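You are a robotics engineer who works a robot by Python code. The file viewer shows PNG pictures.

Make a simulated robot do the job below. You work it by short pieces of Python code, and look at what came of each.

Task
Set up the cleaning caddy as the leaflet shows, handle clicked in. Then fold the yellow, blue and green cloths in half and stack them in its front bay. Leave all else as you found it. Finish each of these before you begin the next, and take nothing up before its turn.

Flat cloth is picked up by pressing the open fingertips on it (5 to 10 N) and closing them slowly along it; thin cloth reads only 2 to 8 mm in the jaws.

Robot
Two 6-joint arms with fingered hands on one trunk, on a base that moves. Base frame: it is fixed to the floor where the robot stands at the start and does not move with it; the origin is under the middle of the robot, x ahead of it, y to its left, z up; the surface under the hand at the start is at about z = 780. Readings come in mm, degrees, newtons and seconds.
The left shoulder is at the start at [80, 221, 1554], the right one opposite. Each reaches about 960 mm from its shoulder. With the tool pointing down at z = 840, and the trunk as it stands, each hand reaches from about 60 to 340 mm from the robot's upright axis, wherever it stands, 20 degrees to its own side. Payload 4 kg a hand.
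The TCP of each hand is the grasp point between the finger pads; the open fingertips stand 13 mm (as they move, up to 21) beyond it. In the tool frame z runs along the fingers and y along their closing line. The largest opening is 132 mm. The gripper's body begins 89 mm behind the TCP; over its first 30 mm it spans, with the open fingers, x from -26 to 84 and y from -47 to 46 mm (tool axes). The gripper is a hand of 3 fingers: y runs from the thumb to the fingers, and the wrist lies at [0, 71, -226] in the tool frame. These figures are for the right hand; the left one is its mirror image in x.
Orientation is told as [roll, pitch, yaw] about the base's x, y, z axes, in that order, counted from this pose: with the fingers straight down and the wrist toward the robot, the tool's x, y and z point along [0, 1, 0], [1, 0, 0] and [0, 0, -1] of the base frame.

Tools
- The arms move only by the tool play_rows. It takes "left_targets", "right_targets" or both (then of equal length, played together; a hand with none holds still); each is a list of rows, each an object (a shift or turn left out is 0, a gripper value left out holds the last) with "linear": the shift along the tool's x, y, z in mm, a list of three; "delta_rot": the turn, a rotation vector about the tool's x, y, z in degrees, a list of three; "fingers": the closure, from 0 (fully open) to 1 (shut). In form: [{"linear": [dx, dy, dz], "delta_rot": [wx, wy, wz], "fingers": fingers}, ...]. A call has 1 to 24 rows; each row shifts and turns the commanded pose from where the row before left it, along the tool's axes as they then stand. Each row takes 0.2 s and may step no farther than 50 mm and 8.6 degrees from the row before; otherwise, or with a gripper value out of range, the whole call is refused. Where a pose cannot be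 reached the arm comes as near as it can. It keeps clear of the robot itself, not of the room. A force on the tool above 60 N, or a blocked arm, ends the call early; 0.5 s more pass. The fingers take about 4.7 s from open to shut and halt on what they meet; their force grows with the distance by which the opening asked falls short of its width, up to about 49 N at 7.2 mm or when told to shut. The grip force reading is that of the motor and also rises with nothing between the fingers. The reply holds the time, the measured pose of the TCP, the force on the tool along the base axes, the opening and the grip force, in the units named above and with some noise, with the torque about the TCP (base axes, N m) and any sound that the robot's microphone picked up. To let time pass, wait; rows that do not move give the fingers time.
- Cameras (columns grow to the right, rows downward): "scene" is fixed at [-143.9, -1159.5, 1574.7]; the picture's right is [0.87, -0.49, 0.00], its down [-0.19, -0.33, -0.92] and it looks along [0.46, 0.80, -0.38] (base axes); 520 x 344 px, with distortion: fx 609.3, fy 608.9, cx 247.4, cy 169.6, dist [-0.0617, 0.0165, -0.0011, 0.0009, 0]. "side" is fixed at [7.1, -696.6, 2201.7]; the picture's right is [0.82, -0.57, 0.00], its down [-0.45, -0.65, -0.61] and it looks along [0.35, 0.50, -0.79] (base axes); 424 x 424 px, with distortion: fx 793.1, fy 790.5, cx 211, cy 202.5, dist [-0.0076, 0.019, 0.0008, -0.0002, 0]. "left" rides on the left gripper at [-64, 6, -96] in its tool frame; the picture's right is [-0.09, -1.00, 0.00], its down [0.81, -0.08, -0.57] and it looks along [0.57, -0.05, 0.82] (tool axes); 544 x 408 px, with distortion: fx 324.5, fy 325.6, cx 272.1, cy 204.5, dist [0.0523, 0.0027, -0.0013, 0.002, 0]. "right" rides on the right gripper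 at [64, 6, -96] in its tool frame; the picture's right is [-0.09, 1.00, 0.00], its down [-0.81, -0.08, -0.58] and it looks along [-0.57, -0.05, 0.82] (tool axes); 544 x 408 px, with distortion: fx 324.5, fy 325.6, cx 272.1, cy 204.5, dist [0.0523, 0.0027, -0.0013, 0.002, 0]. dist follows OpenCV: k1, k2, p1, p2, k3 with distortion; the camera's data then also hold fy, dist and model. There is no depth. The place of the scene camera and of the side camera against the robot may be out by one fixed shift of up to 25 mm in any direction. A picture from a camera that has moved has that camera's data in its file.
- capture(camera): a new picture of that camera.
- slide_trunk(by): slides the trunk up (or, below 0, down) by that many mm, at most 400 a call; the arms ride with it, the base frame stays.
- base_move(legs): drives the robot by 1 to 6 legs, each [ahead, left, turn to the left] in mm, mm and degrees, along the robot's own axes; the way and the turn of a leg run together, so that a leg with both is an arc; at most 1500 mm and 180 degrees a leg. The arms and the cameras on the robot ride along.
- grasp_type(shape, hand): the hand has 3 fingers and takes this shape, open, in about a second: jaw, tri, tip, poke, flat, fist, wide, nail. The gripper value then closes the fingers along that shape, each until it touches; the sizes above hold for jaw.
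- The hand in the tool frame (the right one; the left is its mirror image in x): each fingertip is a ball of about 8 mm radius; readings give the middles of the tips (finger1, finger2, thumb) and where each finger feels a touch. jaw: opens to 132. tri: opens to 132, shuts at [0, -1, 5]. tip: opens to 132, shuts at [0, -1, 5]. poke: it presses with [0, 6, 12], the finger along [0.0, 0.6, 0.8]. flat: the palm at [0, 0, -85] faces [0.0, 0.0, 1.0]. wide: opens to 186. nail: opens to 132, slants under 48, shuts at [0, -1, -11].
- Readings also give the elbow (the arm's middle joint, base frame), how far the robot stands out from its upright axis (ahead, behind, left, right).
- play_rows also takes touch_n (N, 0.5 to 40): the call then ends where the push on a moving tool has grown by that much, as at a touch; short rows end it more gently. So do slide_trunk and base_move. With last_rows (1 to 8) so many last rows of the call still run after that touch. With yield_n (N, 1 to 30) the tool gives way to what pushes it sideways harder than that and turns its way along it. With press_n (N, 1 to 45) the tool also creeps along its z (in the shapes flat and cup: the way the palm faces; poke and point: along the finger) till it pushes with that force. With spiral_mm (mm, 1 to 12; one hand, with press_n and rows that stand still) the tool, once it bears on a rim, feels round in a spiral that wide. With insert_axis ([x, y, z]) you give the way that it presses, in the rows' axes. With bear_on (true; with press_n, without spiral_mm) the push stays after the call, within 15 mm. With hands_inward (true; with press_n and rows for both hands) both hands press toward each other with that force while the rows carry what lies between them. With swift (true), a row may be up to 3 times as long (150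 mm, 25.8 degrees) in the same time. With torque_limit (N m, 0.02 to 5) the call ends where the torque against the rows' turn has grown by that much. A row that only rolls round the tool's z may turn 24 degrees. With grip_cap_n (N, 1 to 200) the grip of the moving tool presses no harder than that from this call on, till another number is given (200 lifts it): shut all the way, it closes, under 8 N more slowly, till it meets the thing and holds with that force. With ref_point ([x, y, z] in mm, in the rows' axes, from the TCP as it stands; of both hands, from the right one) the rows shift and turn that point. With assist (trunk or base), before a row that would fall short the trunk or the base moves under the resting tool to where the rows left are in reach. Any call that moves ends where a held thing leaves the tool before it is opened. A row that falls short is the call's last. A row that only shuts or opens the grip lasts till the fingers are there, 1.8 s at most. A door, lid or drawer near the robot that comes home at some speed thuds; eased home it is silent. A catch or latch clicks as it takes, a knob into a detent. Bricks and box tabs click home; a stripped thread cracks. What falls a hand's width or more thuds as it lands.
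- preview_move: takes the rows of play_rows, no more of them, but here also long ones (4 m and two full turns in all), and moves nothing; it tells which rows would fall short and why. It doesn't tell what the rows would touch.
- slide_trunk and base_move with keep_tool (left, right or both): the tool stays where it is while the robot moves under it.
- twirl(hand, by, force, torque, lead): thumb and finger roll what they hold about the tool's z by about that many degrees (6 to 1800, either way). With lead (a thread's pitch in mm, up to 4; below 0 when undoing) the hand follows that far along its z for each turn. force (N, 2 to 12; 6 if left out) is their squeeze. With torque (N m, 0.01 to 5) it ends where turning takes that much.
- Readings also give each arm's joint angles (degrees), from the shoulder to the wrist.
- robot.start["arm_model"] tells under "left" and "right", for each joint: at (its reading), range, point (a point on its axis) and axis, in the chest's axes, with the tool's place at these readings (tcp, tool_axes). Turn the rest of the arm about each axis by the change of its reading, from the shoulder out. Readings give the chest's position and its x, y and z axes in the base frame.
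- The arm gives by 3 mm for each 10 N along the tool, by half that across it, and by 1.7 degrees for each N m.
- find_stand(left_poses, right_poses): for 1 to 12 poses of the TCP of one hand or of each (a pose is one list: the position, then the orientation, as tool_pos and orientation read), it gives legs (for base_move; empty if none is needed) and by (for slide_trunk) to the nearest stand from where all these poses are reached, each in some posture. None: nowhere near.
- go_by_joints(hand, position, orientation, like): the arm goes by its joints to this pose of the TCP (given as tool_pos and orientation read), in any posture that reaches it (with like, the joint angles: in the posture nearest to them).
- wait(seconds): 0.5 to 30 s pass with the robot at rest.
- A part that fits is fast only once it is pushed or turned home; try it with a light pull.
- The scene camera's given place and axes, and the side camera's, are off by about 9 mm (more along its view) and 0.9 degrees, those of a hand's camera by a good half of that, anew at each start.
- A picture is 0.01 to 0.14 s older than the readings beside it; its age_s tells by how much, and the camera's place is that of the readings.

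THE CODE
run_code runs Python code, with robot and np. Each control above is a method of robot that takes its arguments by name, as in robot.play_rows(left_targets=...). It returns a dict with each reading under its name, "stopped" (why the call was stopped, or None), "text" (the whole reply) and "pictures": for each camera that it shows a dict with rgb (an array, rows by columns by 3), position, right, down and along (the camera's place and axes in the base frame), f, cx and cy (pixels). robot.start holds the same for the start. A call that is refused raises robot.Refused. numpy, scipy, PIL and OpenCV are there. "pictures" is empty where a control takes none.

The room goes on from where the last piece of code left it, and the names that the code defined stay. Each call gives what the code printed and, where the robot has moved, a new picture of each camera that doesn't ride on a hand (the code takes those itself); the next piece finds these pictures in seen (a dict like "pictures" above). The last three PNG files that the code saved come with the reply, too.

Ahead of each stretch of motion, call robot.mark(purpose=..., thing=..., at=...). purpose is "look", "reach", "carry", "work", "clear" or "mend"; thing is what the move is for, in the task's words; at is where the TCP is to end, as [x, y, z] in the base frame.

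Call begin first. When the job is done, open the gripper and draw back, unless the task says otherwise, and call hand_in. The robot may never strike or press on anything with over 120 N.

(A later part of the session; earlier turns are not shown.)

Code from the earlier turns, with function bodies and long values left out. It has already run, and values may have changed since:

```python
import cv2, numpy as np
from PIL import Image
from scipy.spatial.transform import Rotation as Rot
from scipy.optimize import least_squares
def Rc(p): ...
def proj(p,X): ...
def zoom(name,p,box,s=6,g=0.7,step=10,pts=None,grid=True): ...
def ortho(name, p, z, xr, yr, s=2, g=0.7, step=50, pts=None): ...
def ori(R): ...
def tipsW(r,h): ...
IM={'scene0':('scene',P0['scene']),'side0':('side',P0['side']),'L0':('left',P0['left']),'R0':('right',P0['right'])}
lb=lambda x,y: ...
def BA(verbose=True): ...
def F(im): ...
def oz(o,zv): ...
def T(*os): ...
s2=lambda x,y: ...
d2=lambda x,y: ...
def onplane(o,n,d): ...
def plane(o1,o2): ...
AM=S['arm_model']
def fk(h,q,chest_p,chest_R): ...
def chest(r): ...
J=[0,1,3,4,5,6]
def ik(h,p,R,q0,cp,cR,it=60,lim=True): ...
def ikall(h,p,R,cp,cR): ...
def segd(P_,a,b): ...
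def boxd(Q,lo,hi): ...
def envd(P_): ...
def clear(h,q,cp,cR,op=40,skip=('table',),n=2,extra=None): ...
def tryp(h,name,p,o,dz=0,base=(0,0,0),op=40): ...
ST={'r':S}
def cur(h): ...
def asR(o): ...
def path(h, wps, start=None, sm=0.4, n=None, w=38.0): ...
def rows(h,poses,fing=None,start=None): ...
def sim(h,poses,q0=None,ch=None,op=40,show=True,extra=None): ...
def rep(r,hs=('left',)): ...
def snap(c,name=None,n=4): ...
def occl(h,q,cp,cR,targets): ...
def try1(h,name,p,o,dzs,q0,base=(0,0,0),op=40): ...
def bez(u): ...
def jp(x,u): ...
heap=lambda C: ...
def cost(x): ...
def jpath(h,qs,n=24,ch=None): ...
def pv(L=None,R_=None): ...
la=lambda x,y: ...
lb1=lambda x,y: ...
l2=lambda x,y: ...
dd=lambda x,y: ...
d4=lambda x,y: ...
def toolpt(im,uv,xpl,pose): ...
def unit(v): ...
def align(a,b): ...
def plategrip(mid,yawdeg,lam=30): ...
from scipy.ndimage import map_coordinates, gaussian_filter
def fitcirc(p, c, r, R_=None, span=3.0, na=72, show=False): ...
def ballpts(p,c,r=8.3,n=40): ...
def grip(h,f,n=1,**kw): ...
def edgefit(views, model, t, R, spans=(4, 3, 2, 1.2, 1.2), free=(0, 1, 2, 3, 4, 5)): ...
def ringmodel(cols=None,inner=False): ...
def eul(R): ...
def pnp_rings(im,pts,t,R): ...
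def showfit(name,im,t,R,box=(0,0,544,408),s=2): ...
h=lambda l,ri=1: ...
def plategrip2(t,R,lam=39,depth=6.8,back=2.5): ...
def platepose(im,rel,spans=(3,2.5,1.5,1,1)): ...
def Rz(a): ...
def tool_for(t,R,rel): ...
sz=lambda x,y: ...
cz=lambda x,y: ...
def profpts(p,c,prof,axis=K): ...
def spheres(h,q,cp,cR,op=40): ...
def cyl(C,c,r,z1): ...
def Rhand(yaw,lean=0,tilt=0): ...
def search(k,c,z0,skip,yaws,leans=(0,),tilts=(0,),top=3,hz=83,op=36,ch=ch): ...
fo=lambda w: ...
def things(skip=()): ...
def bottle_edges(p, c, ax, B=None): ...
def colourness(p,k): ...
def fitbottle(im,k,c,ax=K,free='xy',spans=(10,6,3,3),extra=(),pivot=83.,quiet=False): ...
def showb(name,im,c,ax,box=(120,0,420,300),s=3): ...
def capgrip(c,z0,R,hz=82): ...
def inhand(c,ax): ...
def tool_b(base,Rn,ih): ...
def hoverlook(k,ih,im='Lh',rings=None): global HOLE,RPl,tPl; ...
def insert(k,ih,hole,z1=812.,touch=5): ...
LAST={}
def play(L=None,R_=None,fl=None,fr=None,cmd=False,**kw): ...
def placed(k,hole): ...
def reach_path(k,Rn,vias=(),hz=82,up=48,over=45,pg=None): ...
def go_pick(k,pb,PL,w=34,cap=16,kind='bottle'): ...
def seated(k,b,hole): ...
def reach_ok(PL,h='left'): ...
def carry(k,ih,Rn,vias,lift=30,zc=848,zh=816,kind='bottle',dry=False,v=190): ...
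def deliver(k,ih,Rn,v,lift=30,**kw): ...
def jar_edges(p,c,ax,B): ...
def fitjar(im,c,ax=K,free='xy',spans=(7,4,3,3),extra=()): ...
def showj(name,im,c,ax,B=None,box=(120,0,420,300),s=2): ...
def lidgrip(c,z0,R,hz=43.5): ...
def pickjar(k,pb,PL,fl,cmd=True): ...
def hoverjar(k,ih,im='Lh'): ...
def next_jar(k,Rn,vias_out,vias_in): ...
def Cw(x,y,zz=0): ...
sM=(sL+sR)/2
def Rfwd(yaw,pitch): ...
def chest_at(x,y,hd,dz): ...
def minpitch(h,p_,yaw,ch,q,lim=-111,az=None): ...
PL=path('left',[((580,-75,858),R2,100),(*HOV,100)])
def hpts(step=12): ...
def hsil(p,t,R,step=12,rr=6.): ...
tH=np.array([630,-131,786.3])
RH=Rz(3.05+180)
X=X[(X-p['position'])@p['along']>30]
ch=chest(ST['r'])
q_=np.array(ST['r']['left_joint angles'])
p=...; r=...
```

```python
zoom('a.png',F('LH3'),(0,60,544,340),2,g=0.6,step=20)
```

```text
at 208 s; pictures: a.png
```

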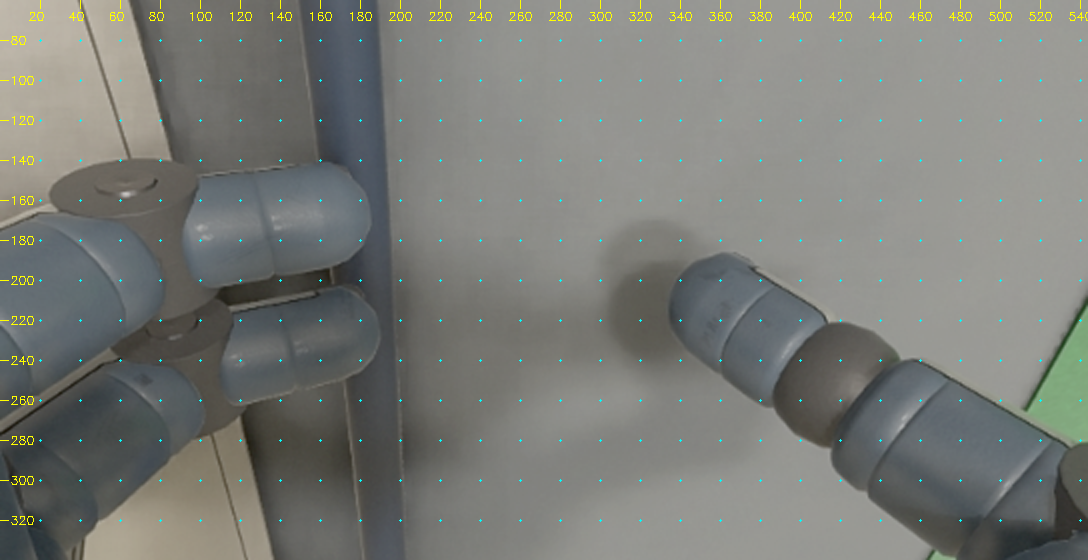

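```python
pose=cur('left')
print('barrel',toolpt('LH3',(62,153),-21,pose),'thumb joint',toolpt('LH3',(418,252),0,pose))
face=lambda x,zz:(654+0.59*(zz-783)-x)*0.862
for tx,tz in[(600,788)]: print(face(tx+50,tz+20)-9.5,face(tx+64,tz+48)-10)
robot.mark(purpose='work',thing='caddy handle',at=[581,-132,788])
Rv=Rfwd(3,0.5)
r=play(path('left',[((600.5,-131.5,793),Rv,20),((600.5,-131.5,783),Rv,10)],sm=0.2),touch_n=3); print(tipsW(r,'left'))
p,R_=cur('left')
r=play(path('left',[(p+[-20,-1,-0.7],Rv,30)],sm=0.3)); print(tipsW(r,'left'))
snap('left','LH3',3); ortho('b.png',F('LH3'),786.3,(440,690),(-170,70),3,step=10,g=0.6);
```

```text
barrel [-21.   48.6 -24. ] thumb joint [  0.  -45.5 -27.8]
6.662500000000001 8.334739999999986
t=210.4 stopped: None {}
  left [600.7, -131.4, 783.3] [0.1, -0.2, 3.1] F [0.0, -0.1, 0.7] T [0.0, -0.06, -0.01] w 48.9 g 0.0 q [1.0, 33.7, 0.0, 41.8, 21.3, -109.2, 33.5]
  extra {"left joints allow a turn about the tool's z of": [210.0, -130.0]}
[[ 633.7 -142.1  792.9]
 [ 632.2 -117.7  794.4]
 [ 565.9 -133.2  794.6]]
t=212.6 stopped: None {}
  left [581.0, -132.0, 782.0] [-0.1, -0.7, 3.0] F [1.6, -0.6, 0.7] T [0.03, 0.08, -0.02] w 49.2 g 0.1 q [-0.1, 28.9, 0.0, 49.7, 22.2, -111.3, 35.6]
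  extra {'left_touch': [[-12.4, 25.7, -7.3], [11.4, 25.6, -7.1], None], "left joints allow a turn about the tool's z of": [210.0, -130.0]}
[[ 614.2 -142.5  792.7]
 [ 613.8 -118.8  792.5]
 [ 546.1 -133.7  793. ]]
at 213 s; pictures: scene, side, b.png
```

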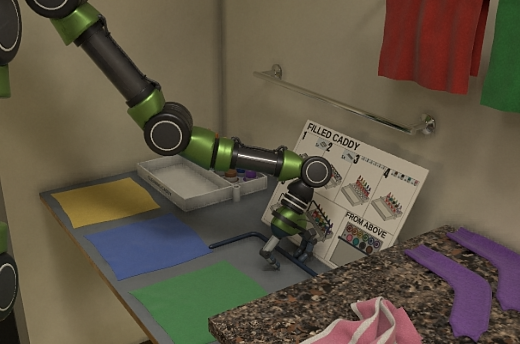

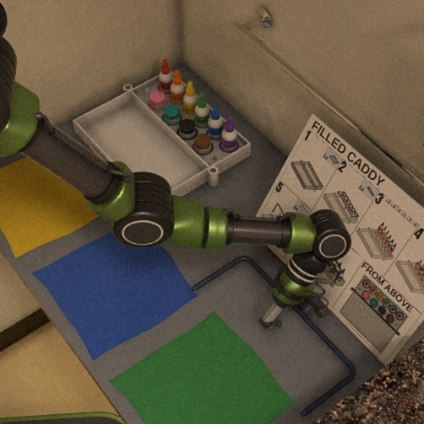

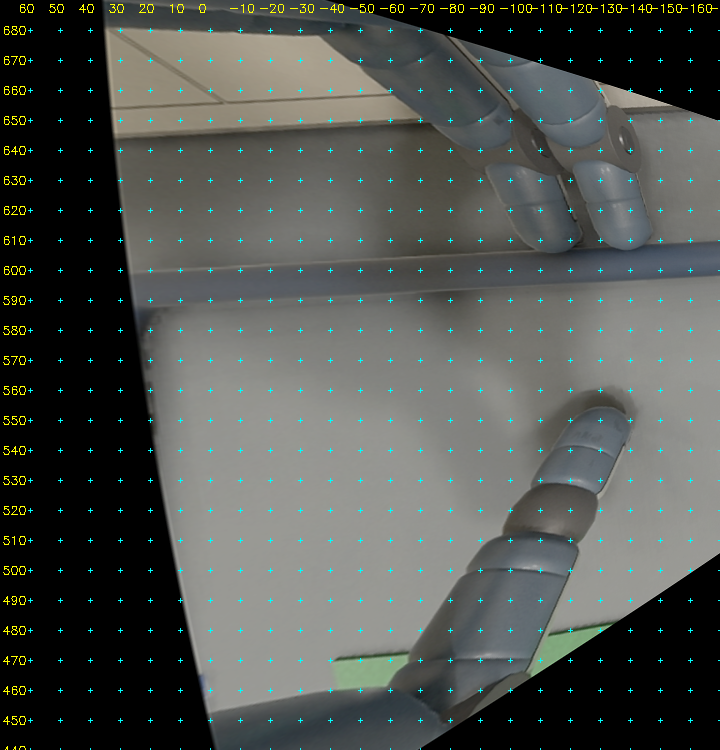

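```python
robot.mark(purpose='reach',thing='caddy handle',at=[601,-131,779])
Rv=Rfwd(3,0.3)
r=play(path('left',[((601,-131,781.5),Rv,24)],sm=0.3),fl=fo(24)); print(r['left_fingertips'],tipsW(r,'left'))
r=rep(robot.play_rows(left_targets=[{'fingers':fo(24)}]*4,press_n=3)); print(tipsW(r,'left'))
r=rep(robot.play_rows(left_targets=[{'fingers':1.0}]*7,press_n=3,grip_cap_n=5)); print(r['left_fingertips'],tipsW(r,'left'))
snap('left','LH4',3); zoom('a.png',F('LH4'),(0,0,544,408),2,g=0.6,step=40)
```

```text
t=214.2 stopped: None {}
  left [601.0, -131.4, 780.7] [0.3, -0.1, 3.0] F [-0.5, 0.1, 0.0] T [-0.02, -0.1, 0.0] w 24.1 g 0.2 q [1.0, 34.1, 0.0, 40.5, 21.2, -108.6, 33.2]
  extra {"left joints allow a turn about the tool's z of": [210.0, -130.0]}
[[-11.4, 19.7, -11.3], [12.5, 19.9, -11.2], [0.0, -21.3, -10.9]] [[ 621.3 -141.8  792. ]
 [ 620.2 -117.9  792. ]
 [ 579.7 -132.6  791.6]]
t=215.5 stopped: None {}
  left [600.7, -130.9, 778.2] [0.2, -0.1, 3.0] F [-1.4, 0.2, 4.1] T [-0.02, 0.03, -0.02] w 24.6 g 0.0 q [1.1, 34.6, 0.0, 39.2, 21.1, -107.8, 32.8]
  extra {'left_mean force': [-0.64, 0.08, 1.27], 'left_touch': [None, None, [-0.7, -20.0, -1.8]], 'right_mean force': [0.73, 0.31, -0.67], "left joints allow a turn about the tool's z of": [210.0, -130.0]}
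[[ 621.  -141.3  789.5]
 [ 619.9 -117.4  789.5]
 [ 579.4 -132.1  789.1]]
t=218.1 stopped: None {}
  left [601.1, -131.2, 778.1] [0.2, -0.2, 3.0] F [-0.3, 0.5, 3.9] T [-0.11, -0.01, 0.02] w 7.8 g 5.1 q [1.0, 34.7, 0.0, 39.0, 21.0, -107.7, 32.8]
  extra {'left_mean force': [-0.33, 0.08, 2.18], 'left_touch': [[-10.7, 4.1, -9.2], [11.7, 4.7, -9.2], [-0.8, -7.8, -7.8]], 'right_mean force': [0.49, 0.38, -0.7], "left joints allow a turn about the tool's z of": [210.0, -130.0]}
[[-12.1, 9.7, -10.7], [12.7, 11.1, -11.0], [0.1, -13.6, -12.6]] [[ 611.4 -142.8  788.8]
 [ 611.5 -118.   789.2]
 [ 587.5 -131.9  790.7]]
at 218 s; pictures: scene, side, a.png
```

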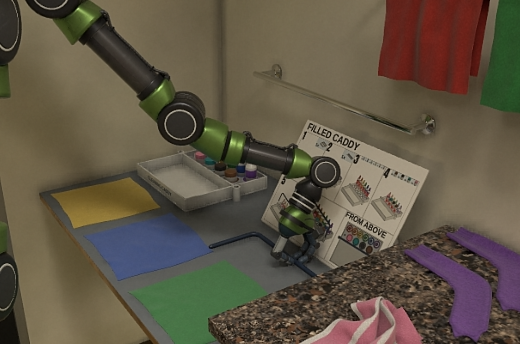

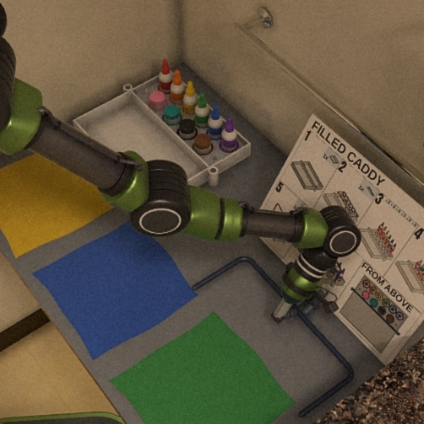

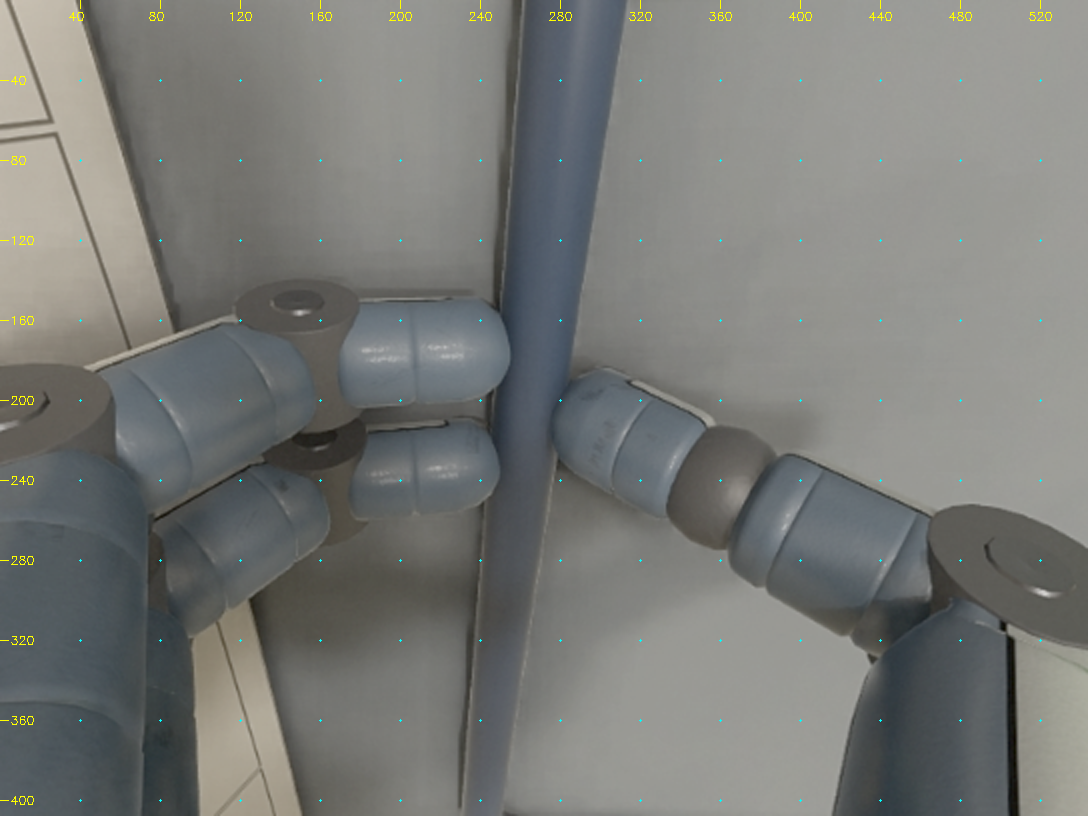

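```python
import inspect
ps=snap('side','side5'); pc=snap('scene','scene5'); pl=snap('left','left5')
zoom('a.png',ps,(0,0,424,424),s=2,grid=False)
zoom('b.png',pc,(0,0,520,344),s=2,grid=False)
zoom('c.png',pl,(0,0,544,408),s=2,grid=False)
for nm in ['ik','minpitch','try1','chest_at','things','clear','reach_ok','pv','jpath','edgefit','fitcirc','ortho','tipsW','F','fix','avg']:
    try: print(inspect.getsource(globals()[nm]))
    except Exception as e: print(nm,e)
```

```text
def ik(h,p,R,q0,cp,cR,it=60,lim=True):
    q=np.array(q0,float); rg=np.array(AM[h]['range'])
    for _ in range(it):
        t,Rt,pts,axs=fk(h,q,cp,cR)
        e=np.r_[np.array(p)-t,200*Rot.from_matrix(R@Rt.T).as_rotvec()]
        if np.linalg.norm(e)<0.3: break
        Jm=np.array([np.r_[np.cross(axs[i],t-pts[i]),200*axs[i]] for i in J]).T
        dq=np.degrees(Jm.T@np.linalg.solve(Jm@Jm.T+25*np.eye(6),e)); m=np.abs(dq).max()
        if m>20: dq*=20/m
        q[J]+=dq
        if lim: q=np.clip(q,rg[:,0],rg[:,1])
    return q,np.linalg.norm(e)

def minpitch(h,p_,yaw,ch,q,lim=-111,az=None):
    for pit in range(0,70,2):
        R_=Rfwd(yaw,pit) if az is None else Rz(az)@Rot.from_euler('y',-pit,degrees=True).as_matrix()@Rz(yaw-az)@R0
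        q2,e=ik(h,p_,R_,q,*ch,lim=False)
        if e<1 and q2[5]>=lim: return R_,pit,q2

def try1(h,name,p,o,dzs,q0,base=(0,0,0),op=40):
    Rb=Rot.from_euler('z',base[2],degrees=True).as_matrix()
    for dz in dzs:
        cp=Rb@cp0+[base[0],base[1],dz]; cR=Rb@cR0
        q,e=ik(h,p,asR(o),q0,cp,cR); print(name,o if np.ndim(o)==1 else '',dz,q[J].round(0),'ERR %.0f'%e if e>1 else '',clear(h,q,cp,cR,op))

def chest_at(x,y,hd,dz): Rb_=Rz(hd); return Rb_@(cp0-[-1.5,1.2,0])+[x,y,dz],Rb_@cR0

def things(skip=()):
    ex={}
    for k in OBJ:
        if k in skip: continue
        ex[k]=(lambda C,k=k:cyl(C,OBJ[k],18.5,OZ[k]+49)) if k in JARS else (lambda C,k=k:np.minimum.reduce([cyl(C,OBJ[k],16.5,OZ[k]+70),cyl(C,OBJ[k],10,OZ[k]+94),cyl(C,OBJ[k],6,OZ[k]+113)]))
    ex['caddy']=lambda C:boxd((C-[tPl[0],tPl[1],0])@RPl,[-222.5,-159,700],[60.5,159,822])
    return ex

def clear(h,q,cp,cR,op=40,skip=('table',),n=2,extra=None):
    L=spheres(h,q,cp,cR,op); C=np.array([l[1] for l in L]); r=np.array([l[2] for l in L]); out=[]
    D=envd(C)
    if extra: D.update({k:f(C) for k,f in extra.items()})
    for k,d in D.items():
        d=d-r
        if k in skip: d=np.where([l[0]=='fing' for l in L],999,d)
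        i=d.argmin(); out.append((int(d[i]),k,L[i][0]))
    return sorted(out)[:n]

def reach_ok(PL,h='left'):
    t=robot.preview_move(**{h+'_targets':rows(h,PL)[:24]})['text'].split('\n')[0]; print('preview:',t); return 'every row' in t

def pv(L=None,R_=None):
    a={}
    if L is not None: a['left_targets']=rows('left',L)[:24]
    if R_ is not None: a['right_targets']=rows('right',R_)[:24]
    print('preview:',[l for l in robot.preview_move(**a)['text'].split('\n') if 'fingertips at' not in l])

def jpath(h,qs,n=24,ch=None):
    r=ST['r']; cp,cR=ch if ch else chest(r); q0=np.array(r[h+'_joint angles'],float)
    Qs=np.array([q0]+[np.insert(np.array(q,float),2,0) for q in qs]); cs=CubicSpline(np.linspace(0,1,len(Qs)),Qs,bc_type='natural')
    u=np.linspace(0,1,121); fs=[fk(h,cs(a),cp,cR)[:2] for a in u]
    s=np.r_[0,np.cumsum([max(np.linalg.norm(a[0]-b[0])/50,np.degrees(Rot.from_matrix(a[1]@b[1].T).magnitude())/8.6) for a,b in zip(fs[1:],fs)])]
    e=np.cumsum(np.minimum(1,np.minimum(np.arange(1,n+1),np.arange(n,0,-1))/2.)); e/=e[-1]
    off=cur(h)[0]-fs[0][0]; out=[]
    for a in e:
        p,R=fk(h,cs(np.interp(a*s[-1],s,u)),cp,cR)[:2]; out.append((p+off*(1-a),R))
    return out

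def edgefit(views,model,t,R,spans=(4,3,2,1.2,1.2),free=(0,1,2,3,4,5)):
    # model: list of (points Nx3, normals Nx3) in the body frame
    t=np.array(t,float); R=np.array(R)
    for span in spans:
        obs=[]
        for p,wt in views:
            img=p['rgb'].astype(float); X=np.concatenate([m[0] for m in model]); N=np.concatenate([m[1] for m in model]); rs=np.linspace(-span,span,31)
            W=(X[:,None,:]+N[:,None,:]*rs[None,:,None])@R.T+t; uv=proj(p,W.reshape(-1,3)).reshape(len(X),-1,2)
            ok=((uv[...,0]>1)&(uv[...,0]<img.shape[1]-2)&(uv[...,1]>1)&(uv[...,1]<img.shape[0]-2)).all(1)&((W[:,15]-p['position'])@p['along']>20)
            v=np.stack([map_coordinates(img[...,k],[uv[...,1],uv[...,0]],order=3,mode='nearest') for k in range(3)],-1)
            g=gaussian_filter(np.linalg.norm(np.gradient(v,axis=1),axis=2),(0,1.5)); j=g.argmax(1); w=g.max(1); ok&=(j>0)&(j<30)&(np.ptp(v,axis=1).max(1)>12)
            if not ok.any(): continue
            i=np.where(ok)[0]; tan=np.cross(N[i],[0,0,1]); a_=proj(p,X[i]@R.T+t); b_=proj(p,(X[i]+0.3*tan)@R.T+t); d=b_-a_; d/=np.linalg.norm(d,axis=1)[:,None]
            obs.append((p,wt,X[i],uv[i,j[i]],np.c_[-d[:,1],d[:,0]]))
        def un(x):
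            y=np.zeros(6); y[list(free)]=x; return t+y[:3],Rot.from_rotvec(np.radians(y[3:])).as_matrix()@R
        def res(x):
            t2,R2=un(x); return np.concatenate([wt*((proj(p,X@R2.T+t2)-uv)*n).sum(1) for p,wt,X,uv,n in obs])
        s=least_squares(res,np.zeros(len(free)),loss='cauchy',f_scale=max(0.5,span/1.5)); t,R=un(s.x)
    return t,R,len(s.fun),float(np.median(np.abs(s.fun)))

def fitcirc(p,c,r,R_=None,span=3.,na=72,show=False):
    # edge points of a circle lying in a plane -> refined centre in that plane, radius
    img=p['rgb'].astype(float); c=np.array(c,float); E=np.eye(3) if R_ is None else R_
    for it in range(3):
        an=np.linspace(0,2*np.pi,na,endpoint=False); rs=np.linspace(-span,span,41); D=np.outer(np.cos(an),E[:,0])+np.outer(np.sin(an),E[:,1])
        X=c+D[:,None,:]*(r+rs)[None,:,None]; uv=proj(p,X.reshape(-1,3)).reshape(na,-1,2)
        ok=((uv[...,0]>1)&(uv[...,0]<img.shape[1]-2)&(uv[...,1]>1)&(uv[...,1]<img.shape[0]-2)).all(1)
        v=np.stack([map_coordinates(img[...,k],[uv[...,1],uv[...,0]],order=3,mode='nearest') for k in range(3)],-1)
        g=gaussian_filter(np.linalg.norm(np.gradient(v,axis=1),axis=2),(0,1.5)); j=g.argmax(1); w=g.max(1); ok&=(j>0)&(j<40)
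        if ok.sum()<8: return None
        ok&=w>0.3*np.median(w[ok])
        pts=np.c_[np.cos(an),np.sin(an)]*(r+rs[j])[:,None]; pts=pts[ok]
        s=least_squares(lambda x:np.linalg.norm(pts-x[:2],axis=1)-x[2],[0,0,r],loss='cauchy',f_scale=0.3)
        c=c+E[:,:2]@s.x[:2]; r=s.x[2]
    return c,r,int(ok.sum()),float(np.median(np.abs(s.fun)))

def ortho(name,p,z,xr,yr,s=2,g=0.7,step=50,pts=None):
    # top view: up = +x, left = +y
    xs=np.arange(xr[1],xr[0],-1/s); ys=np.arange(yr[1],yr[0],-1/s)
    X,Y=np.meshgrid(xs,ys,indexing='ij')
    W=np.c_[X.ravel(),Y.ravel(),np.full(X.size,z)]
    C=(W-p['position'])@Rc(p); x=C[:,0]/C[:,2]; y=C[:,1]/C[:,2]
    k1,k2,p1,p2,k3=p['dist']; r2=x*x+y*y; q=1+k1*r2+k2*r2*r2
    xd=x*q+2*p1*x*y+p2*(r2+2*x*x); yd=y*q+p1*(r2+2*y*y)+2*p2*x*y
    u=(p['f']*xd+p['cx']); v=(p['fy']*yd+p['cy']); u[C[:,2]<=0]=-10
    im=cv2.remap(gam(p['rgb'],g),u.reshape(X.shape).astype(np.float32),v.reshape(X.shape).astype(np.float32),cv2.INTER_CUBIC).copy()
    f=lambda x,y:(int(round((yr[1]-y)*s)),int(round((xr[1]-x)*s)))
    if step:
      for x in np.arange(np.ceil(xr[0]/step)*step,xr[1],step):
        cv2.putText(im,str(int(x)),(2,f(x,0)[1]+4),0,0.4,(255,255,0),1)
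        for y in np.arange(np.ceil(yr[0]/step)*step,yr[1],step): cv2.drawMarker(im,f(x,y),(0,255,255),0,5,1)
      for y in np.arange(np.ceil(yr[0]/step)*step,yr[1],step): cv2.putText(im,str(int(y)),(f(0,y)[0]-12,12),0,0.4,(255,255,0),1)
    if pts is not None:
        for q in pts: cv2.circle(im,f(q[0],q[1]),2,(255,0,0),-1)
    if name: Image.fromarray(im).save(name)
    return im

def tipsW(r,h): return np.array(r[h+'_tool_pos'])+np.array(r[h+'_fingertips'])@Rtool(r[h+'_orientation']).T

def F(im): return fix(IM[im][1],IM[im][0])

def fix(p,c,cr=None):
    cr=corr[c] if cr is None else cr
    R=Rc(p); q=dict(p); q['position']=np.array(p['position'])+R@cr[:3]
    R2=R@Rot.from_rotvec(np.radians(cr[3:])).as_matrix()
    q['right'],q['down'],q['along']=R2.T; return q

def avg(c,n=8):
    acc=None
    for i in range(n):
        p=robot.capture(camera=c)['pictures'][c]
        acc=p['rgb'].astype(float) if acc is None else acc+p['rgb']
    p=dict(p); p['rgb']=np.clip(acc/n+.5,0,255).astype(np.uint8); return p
at 218 s; pictures: a.png, b.png, c.png
```

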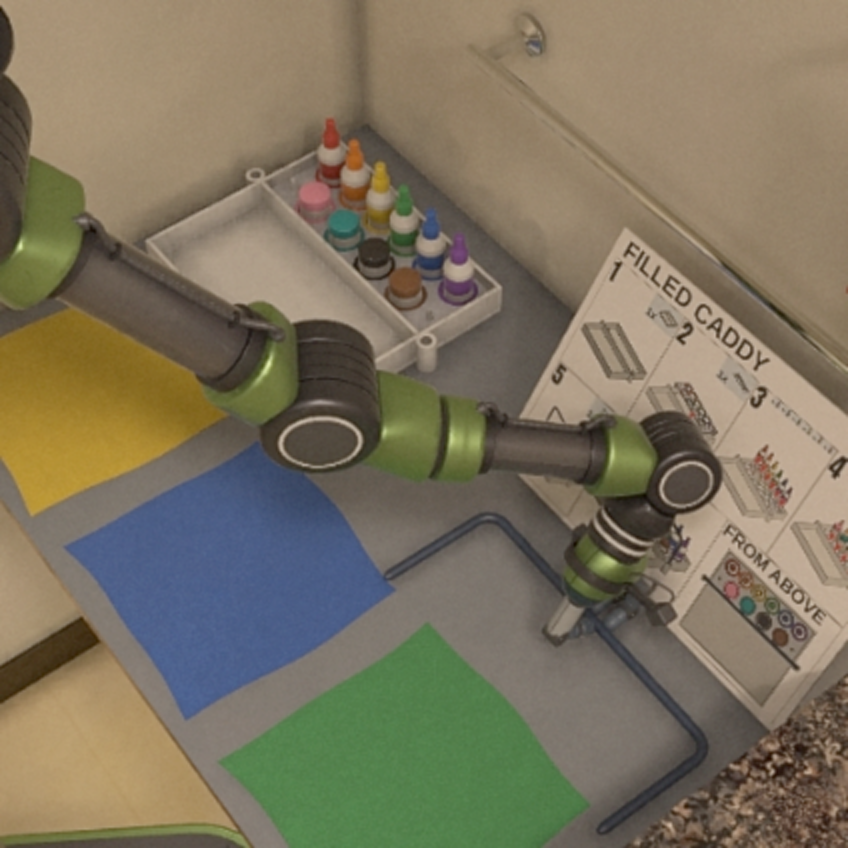

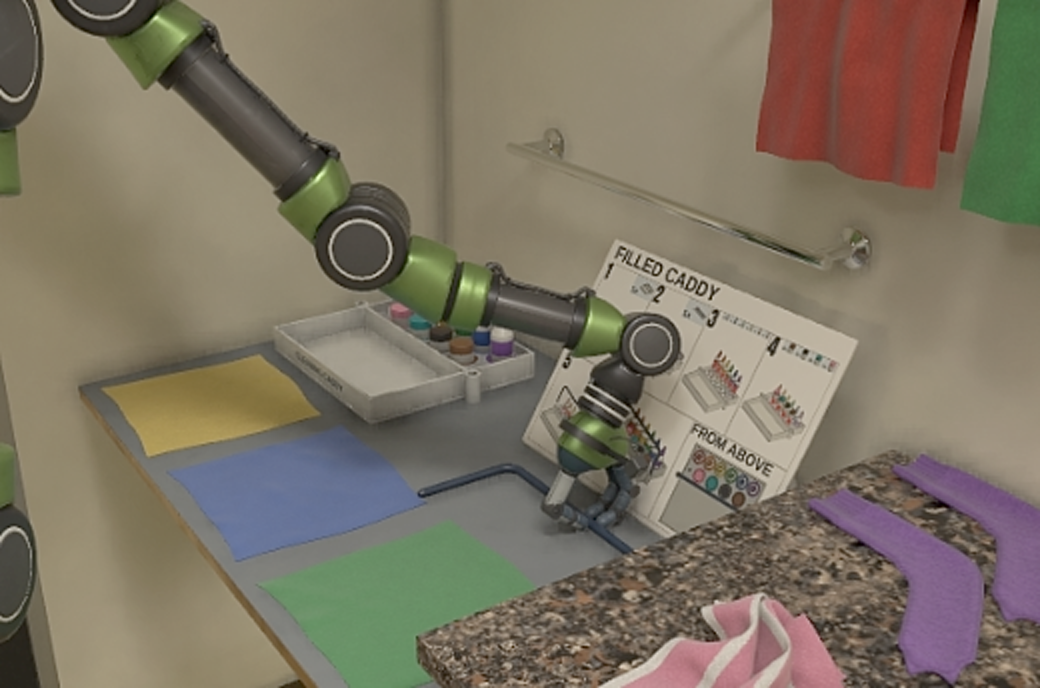

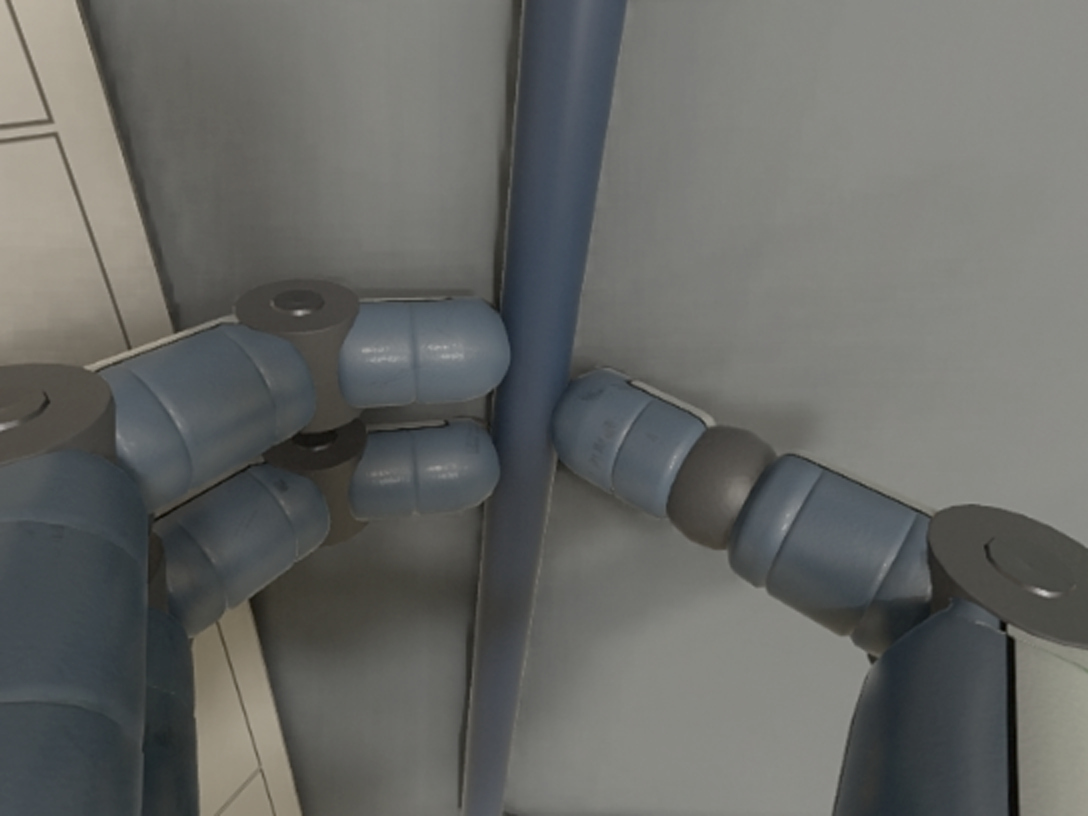

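```python
robot.mark(purpose='carry',thing='handle',at=[641.7,416.2,925])
p,R=cur('left')
PL=[(p,R),(p+[0,0,1],R),(p+[0,0,6],R),(p+[0,0,14],Rfwd(3,1.5)),(p+[0,0,22],Rfwd(3,3.5)),(p+[0,0,28],Rfwd(3,5))]
sim('left',PL,op=12)
print(LAST['left'][0])
r=play(L=PL,fl=1.0,grip_cap_n=14)
print(r['left_fingertips'],r.get('left_touch'))
ps=snap('side','side6'); pc=snap('scene','scene6'); pl=snap('left','left6')
zoom('a.png',ps,(150,200,424,424),s=3,grid=False)
zoom('b.png',pc,(180,180,400,300),s=4,grid=False)
zoom('c.png',pl,(0,0,544,408),s=2,grid=False)
```

```text
left 6 rows; ik err 0.2 end [   0.   29.   54.   20. -112.   36.] min [   0.   29.   36.   20. -112.   32.] max [   1.   36.   54.   21. -107.   36.] 
    [(9, 'leaflet', 'fing', 0), (75, 'table', 'palm', 0), (109, 'bar', 'wrist', 4), (114, 'counter', 'cam', 0)]
[ 601.  -131.   781.5]
t=219.9 stopped: None {}
  left [600.4, -130.8, 805.0] [-0.2, -4.9, 2.8] F [0.2, -0.2, -1.8] T [0.02, 0.03, -0.01] w 7.6 g 14.0 q [0.1, 27.7, 0.0, 56.4, 20.2, -113.1, 36.3]
  extra {'left_touch': [[-11.0, 4.1, -11.0], [12.4, 5.4, -10.5], [0.6, -7.3, -11.0]], "left joints allow a turn about the tool's z of": [10.0, -130.0]}
[[-12.1, 9.7, -10.7], [11.7, 10.4, -11.7], [0.1, -13.6, -12.6]] [[-11.0, 4.1, -11.0], [12.4, 5.4, -10.5], [0.6, -7.3, -11.0]]
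at 220 s; pictures: scene, side, a.png, b.png, c.png
```

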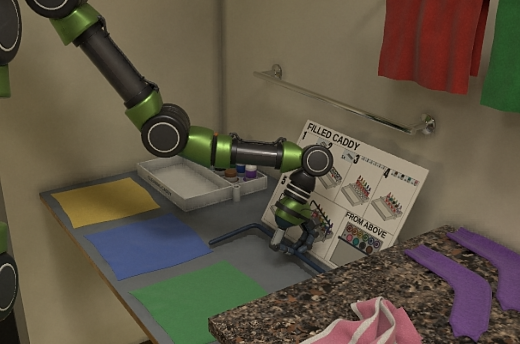

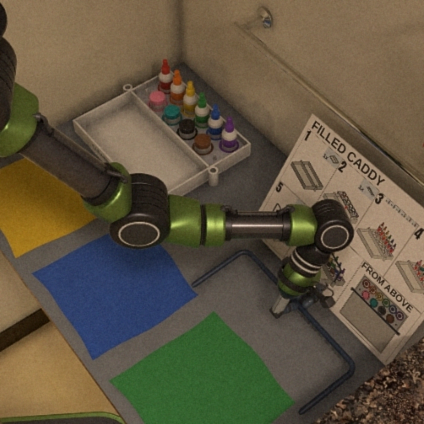

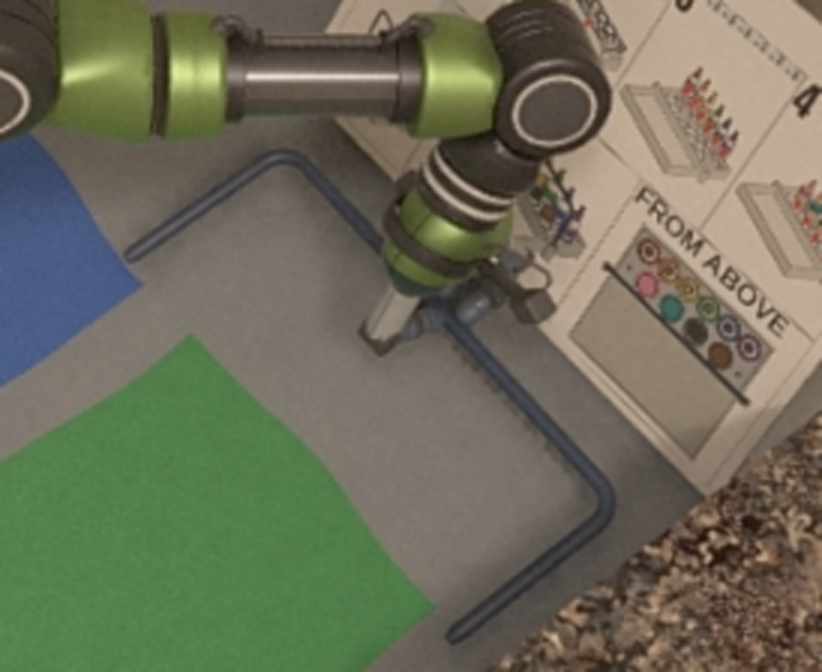

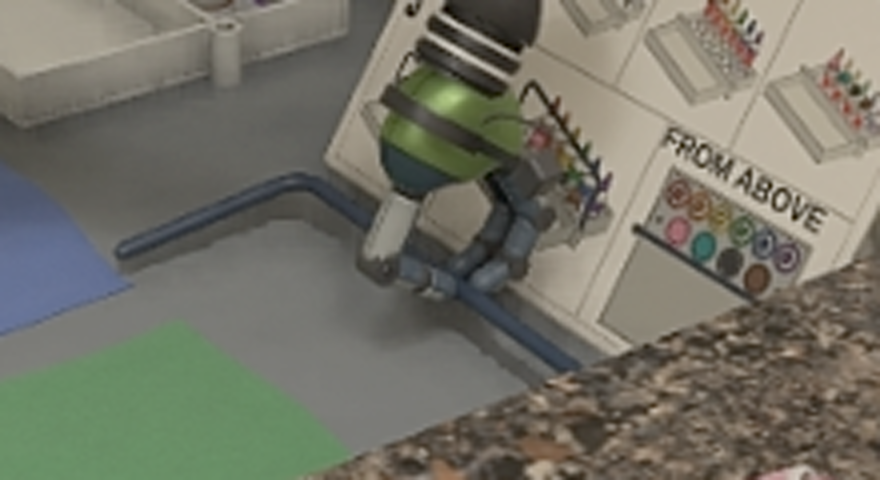

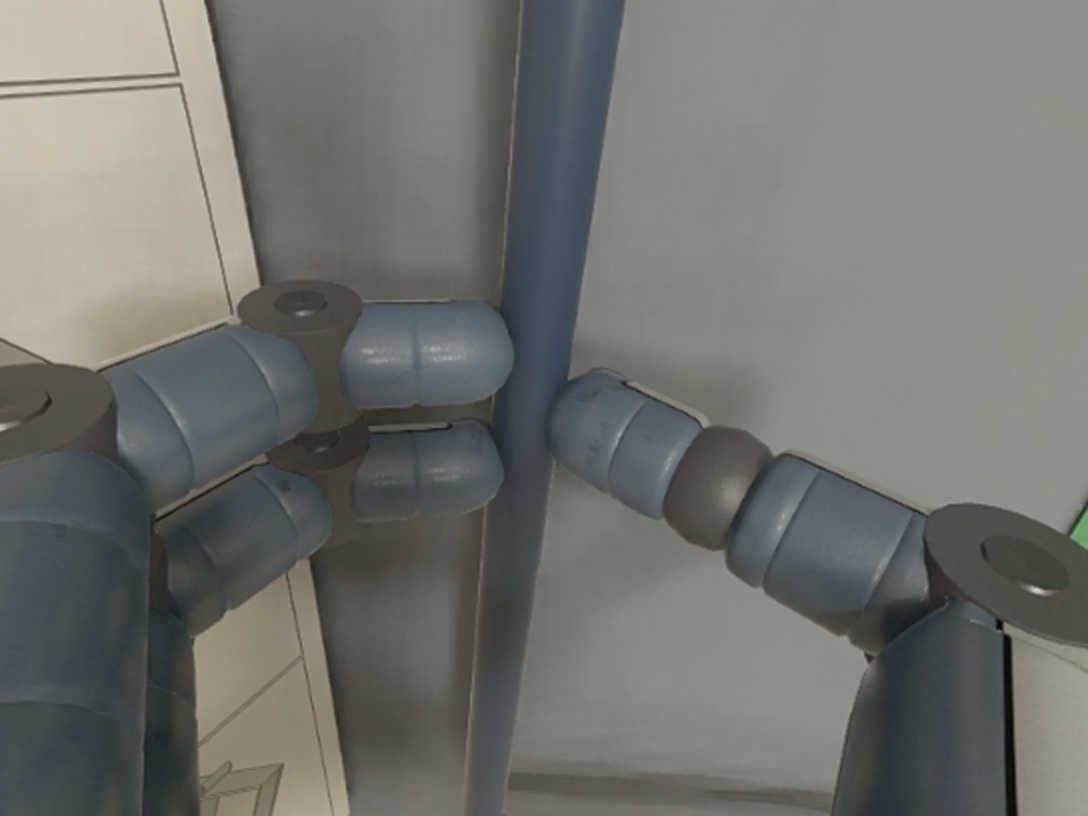

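```python
def hfit(views,t,R,spans=(4,2.5,1.5,1.2),mask=None,verbose=False):
    t=np.array(t,float); R=np.array(R)
    for span in spans:
        obs=[]
        for p,wt in views:
            img=p['rgb'].astype(float); X,Tn,Sn=hsil(p,t,R,step=8); rs=np.linspace(-span,span,31)
            W=X[:,None,:]+Sn[:,None,:]*rs[None,:,None]; uv=proj(p,W.reshape(-1,3)).reshape(len(X),-1,2)
            ok=((uv[...,0]>1)&(uv[...,0]<img.shape[1]-2)&(uv[...,1]>1)&(uv[...,1]<img.shape[0]-2)).all(1)&((X-p['position'])@p['along']>20)
            # the rod's own colour must be seen on its axis
            ax=X-6*Sn; ua=proj(p,ax); c=np.stack([map_coordinates(img[...,k],[ua[:,1],ua[:,0]],order=1,mode='nearest') for k in range(3)],-1)
            ok&=(c[:,2]>c[:,0]*1.02)&(c[:,2]>c[:,1]*0.98)&(c.sum(1)<380)
            loc=(ax-t)@R; ok&=(np.abs(loc[:,1])>32)
            v=np.stack([map_coordinates(img[...,k],[uv[...,1],uv[...,0]],order=3,mode='nearest') for k in range(3)],-1)
            g=gaussian_filter(np.linalg.norm(np.gradient(v,axis=1),axis=2),(0,1.5)); j=g.argmax(1); ok&=(j>0)&(j<30)
            i=np.where(ok)[0]
            if len(i)==0: continue
            a_=proj(p,X[i]); b_=proj(p,X[i]+0.5*Tn[i]); d=b_-a_; d/=np.linalg.norm(d,axis=1)[:,None]
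            obs.append((p,wt,(X[i]-t)@R,uv[i,j[i]],np.c_[-d[:,1],d[:,0]]))
        def un(x): return t+x[:3],Rot.from_rotvec(np.radians(x[3:])).as_matrix()@R
        def res(x):
            t2,R2=un(x); return np.concatenate([wt*((proj(p,X@R2.T+t2)-uv)*n).sum(1) for p,wt,X,uv,n in obs]+[0.02*x])
        s=least_squares(res,np.zeros(6),loss='cauchy',f_scale=0.5); t,R=un(s.x)
    if verbose: print('n',[len(o[2]) for o in obs],'med %.2f'%np.median(np.abs(s.fun)))
    return t,R
def htips(t,R): return np.array([[141.5,-170,0],[141.5,170,0]])@R.T+t
p,R=cur('left')
Rh0=Rfwd(3,0.3).T@Rz(183.05); th0=np.array([0,-1.5,-9.5])
t,Rh=hfit([(F('side6'),1),(F('scene6'),1),(F('left6'),0.15)],p+R@th0,R@Rh0,verbose=True)
print(t.round(1),htips(t,Rh).round(1)); print('in tool',(R.T@(t-p)).round(1),np.degrees(Rot.from_matrix(R.T@Rh@Rh0.T).as_rotvec()).round(2))
zoom('a.png',F('side6'),(170,220,380,424),s=5,grid=False,pts=proj(F('side6'),hsil(F('side6'),t,Rh)[0]))
zoom('b.png',F('scene6'),(190,200,360,300),s=6,grid=False,pts=proj(F('scene6'),hsil(F('scene6'),t,Rh)[0]))
thT=R.T@(t-p); RhT=R.T@Rh
```

```text
n [87, 48, 26] med 0.13
[ 598.8 -134.1  812.6] [[ 451.5   30.7  802.5]
 [ 463.9 -309.1  802.9]]
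in tool [-3.2 -1.1 -7.8] [0.6 0.1 0.8]
at 220 s; pictures: a.png, b.png
```

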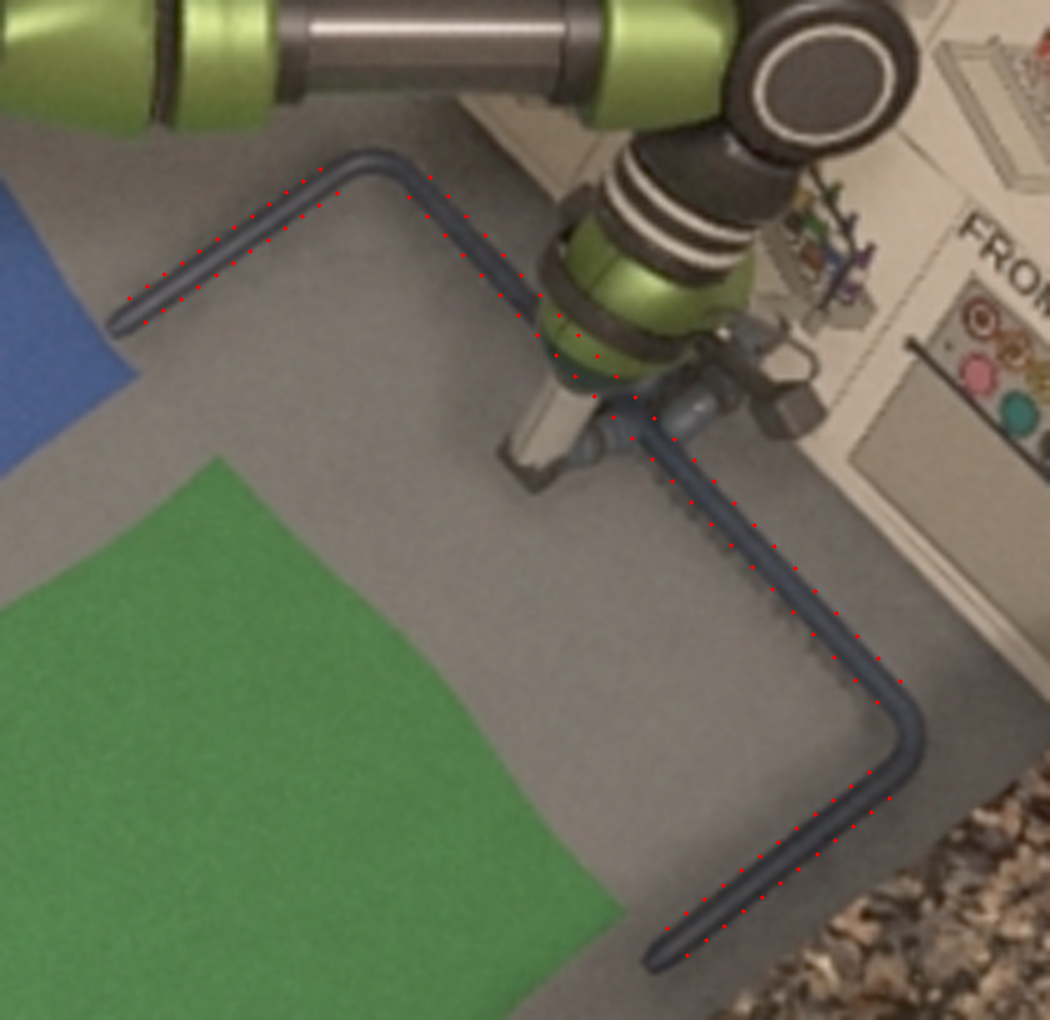

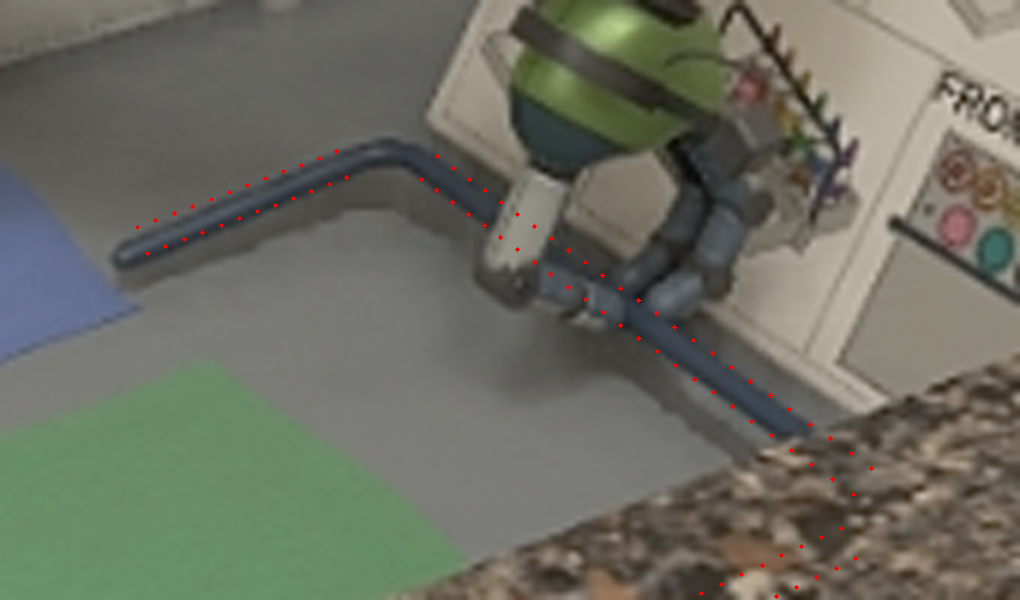

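```python
def tool_for_handle(tipz,thT,RhT,dxy=(0,0),yaw=3.74):
    # handle upright: x down, y along the bar
    Rw=Rz(yaw)@np.array([[0,0,-1.],[0,-1,0],[-1,0,0]]).T
    Rw=Rz(yaw)@np.column_stack([[0,0,-1.],[0,-1,0],np.cross([0,0,-1.],[0,-1,0])])
    tw=np.array([sM[0]+dxy[0],sM[1]+dxy[1],tipz+141.5]); R=Rw@RhT.T
    return tw-R@thT,R
def hclear(poses,thT,RhT,op=8):
    P_=np.r_[hpts(10)[0],[[141.5,170,0],[141.5,-170,0],[7,163,0],[7,-163,0]]]; worst={}
    for i,(p,R) in enumerate(poses):
        X=(P_@RhT.T+thT)@R.T+p; D=envd(X); D.update({k:f(X) for k,f in things().items()})
        for k,d in D.items():
            if k not in worst or d.min()-6<worst[k][0]: worst[k]=(round(float(d.min()-6)),k,i)
    return sorted(worst.values())[:5]
pH,RH=tool_for_handle(840,thT,RhT); print(pH.round(1),np.round(ori(RH),1),sM)
PL=path('left',[((596,-128,860),Rfwd(3,32),160),((590,-100,920),Rfwd(3,60),200),((592,-10,985),Rfwd(3.5,88),220),((pH[0]-6,pH[1]-70,pH[2]+14),RH,230),(pH,RH,110)],sm=0.5)
sim('left',PL,op=12,extra=things()); print(hclear(PL,thT,RhT)); print(len(PL))
q=np.array(ST['r']['left_joint angles']); ch=chest(ST['r'])
for p_,R_ in PL: q,e=ik('left',p_,R_,q,*ch); print(p_.round(0),q[J].round(0),round(e,1))
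reach_ok(PL)
```

```text
[649.2 419.9 982.7] [-140.9  -88.9  144.6] [641.7 416.2 821.8]
left 25 rows; ik err 0.3 end [ 77.  -4. 100.  38. -61. -51.] min [ -15.  -26.   58.  -32. -113.  -51.] max [ 77.  27. 121.  38. -46.  49.] 
    [(31, 'leaflet', 'fing', 0), (86, 'yellow', 'fing', 24), (88, 'green', 'fing', 23), (97, 'teal', 'fing', 24)]
[(5, 'table', 5), (14, 'caddy', 23), (21, 'lwall', 24), (25, 'counter', 0), (25, 'pink', 20)]
25
[ 600. -131.  808.] [  -0.   27.   58.   19. -113.   36.] 0.1
[ 599. -130.  817.] [  -1.   24.   65.   18. -113.   38.] 0.0
[ 598. -129.  831.] [  -3.   19.   75.   14. -111.   39.] 0.0
[ 597. -128.  846.] [  -5.   15.   83.   10. -109.   41.] 0.0
[ 596. -125.  862.] [  -7.   11.   90.    5. -106.   42.] 0.0
[ 594. -120.  878.] [  -9.    7.   96.   -0. -103.   43.] 0.0
[ 593. -112.  894.] [-12.   3. 101.  -5. -98.  44.] 0.0
[ 591. -103.  910.] [-13.  -1. 105. -11. -94.  45.] 0.0
[591. -88. 927.] [-15.  -5. 109. -17. -88.  46.] 0.0
[591. -67. 944.] [-15.  -9. 112. -22. -82.  47.] 0.0
[591. -43. 961.] [-14. -14. 115. -28. -75.  49.] 0.0
[593. -15. 975.] [-11. -18. 116. -32. -68.  49.] 0.0
[597.  20. 984.] [ -5. -21. 118. -32. -61.  46.] 0.0
[602.  62. 987.] [  4. -24. 120. -27. -54.  37.] 0.1
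[609. 107. 989.] [ 16. -26. 121. -18. -49.  24.] 0.1
[615. 152. 990.] [ 28. -26. 121.  -6. -46.   8.] 0.2
[621. 197. 992.] [ 40. -25. 120.   6. -46.  -8.] 0.1
[628. 242. 993.] [ 50. -22. 118.  17. -49. -21.] 0.1
[634. 286. 995.] [ 59. -18. 116.  24. -53. -31.] 0.1
[640. 327. 995.] [ 66. -14. 112.  30. -56. -38.] 0.0
[644. 359. 994.] [ 70. -11. 109.  33. -58. -43.] 0.0
[646. 383. 990.] [ 73.  -8. 106.  35. -60. -46.] 0.0
[648. 403. 986.] [ 75.  -6. 103.  36. -60. -49.] 0.0
[649. 415. 984.] [ 77.  -5. 101.  37. -61. -50.] 0.3
[649. 420. 983.] [ 77.  -4. 100.  38. -61. -51.] 0.0
preview: left hand would fall short: row 16, 17, 18, 19, 20, 21, 22, 23, 24 (row 16: the arm would meet the robot's body; short by 45.0 mm and 0.0 degrees; another posture of the arm reaches the last pose; with assist the robot looks for a place from which the rows are in reach)
at 220 s; pictures: scene, side
```

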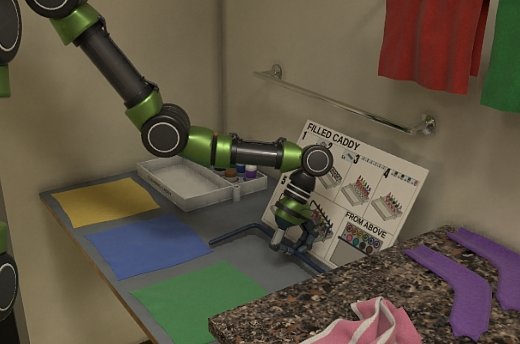

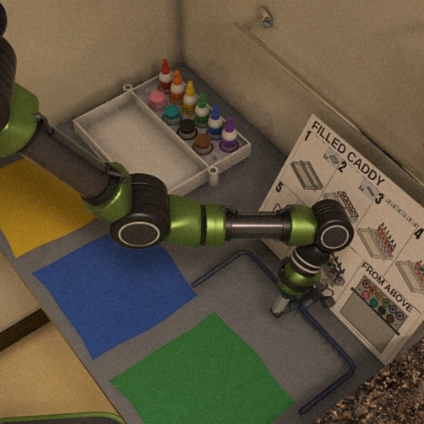

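```python
a=ortho(None,F('side4'),781.5,(130,760),(-330,640),s=1.2)
b=ortho(None,F('scene6'),781.5,(130,760),(-330,640),s=1.2)
c=ortho(None,F('side6'),781.5,(130,760),(-330,640),s=1.2)
Image.fromarray(a).save('a.png'); Image.fromarray(b).save('b.png'); Image.fromarray(c).save('c.png')
print(list(IM.keys()))
print(AM['left']['range'],AM['right']['range'])
```

```text
['scene0', 'side0', 'L0', 'R0', 'L1', 'R1', 'side1', 'scene1', 'L2', 'L3', 'L4', 'L5', 'sideT', 'sceneT', 'L6', 'L7', 'L8', 'L9', 'L10', 'L11', 'L12', 'L13', 'L14', 'side2', 'scene2', 'L15', 'Lh', 'Lp', 'Lj', 'Lpink', 'side3', 'scene3', 'side4', 'scene4', 'LH1', 'LH2', 'LH3', 'LH4', 'side5', 'scene5', 'left5', 'side6', 'scene6', 'left6']
[[-107.0, 107.0], [-66.0, 124.0], [0.0, 0.0], [2.0, 147.0], [-164.0, 164.0], [-115.0, 115.0], [-172.0, 172.0]] [[-107.0, 107.0], [-66.0, 124.0], [0.0, 0.0], [2.0, 147.0], [-164.0, 164.0], [-115.0, 115.0], [-172.0, 172.0]]
at 220 s; pictures: a.png, b.png, c.png
```

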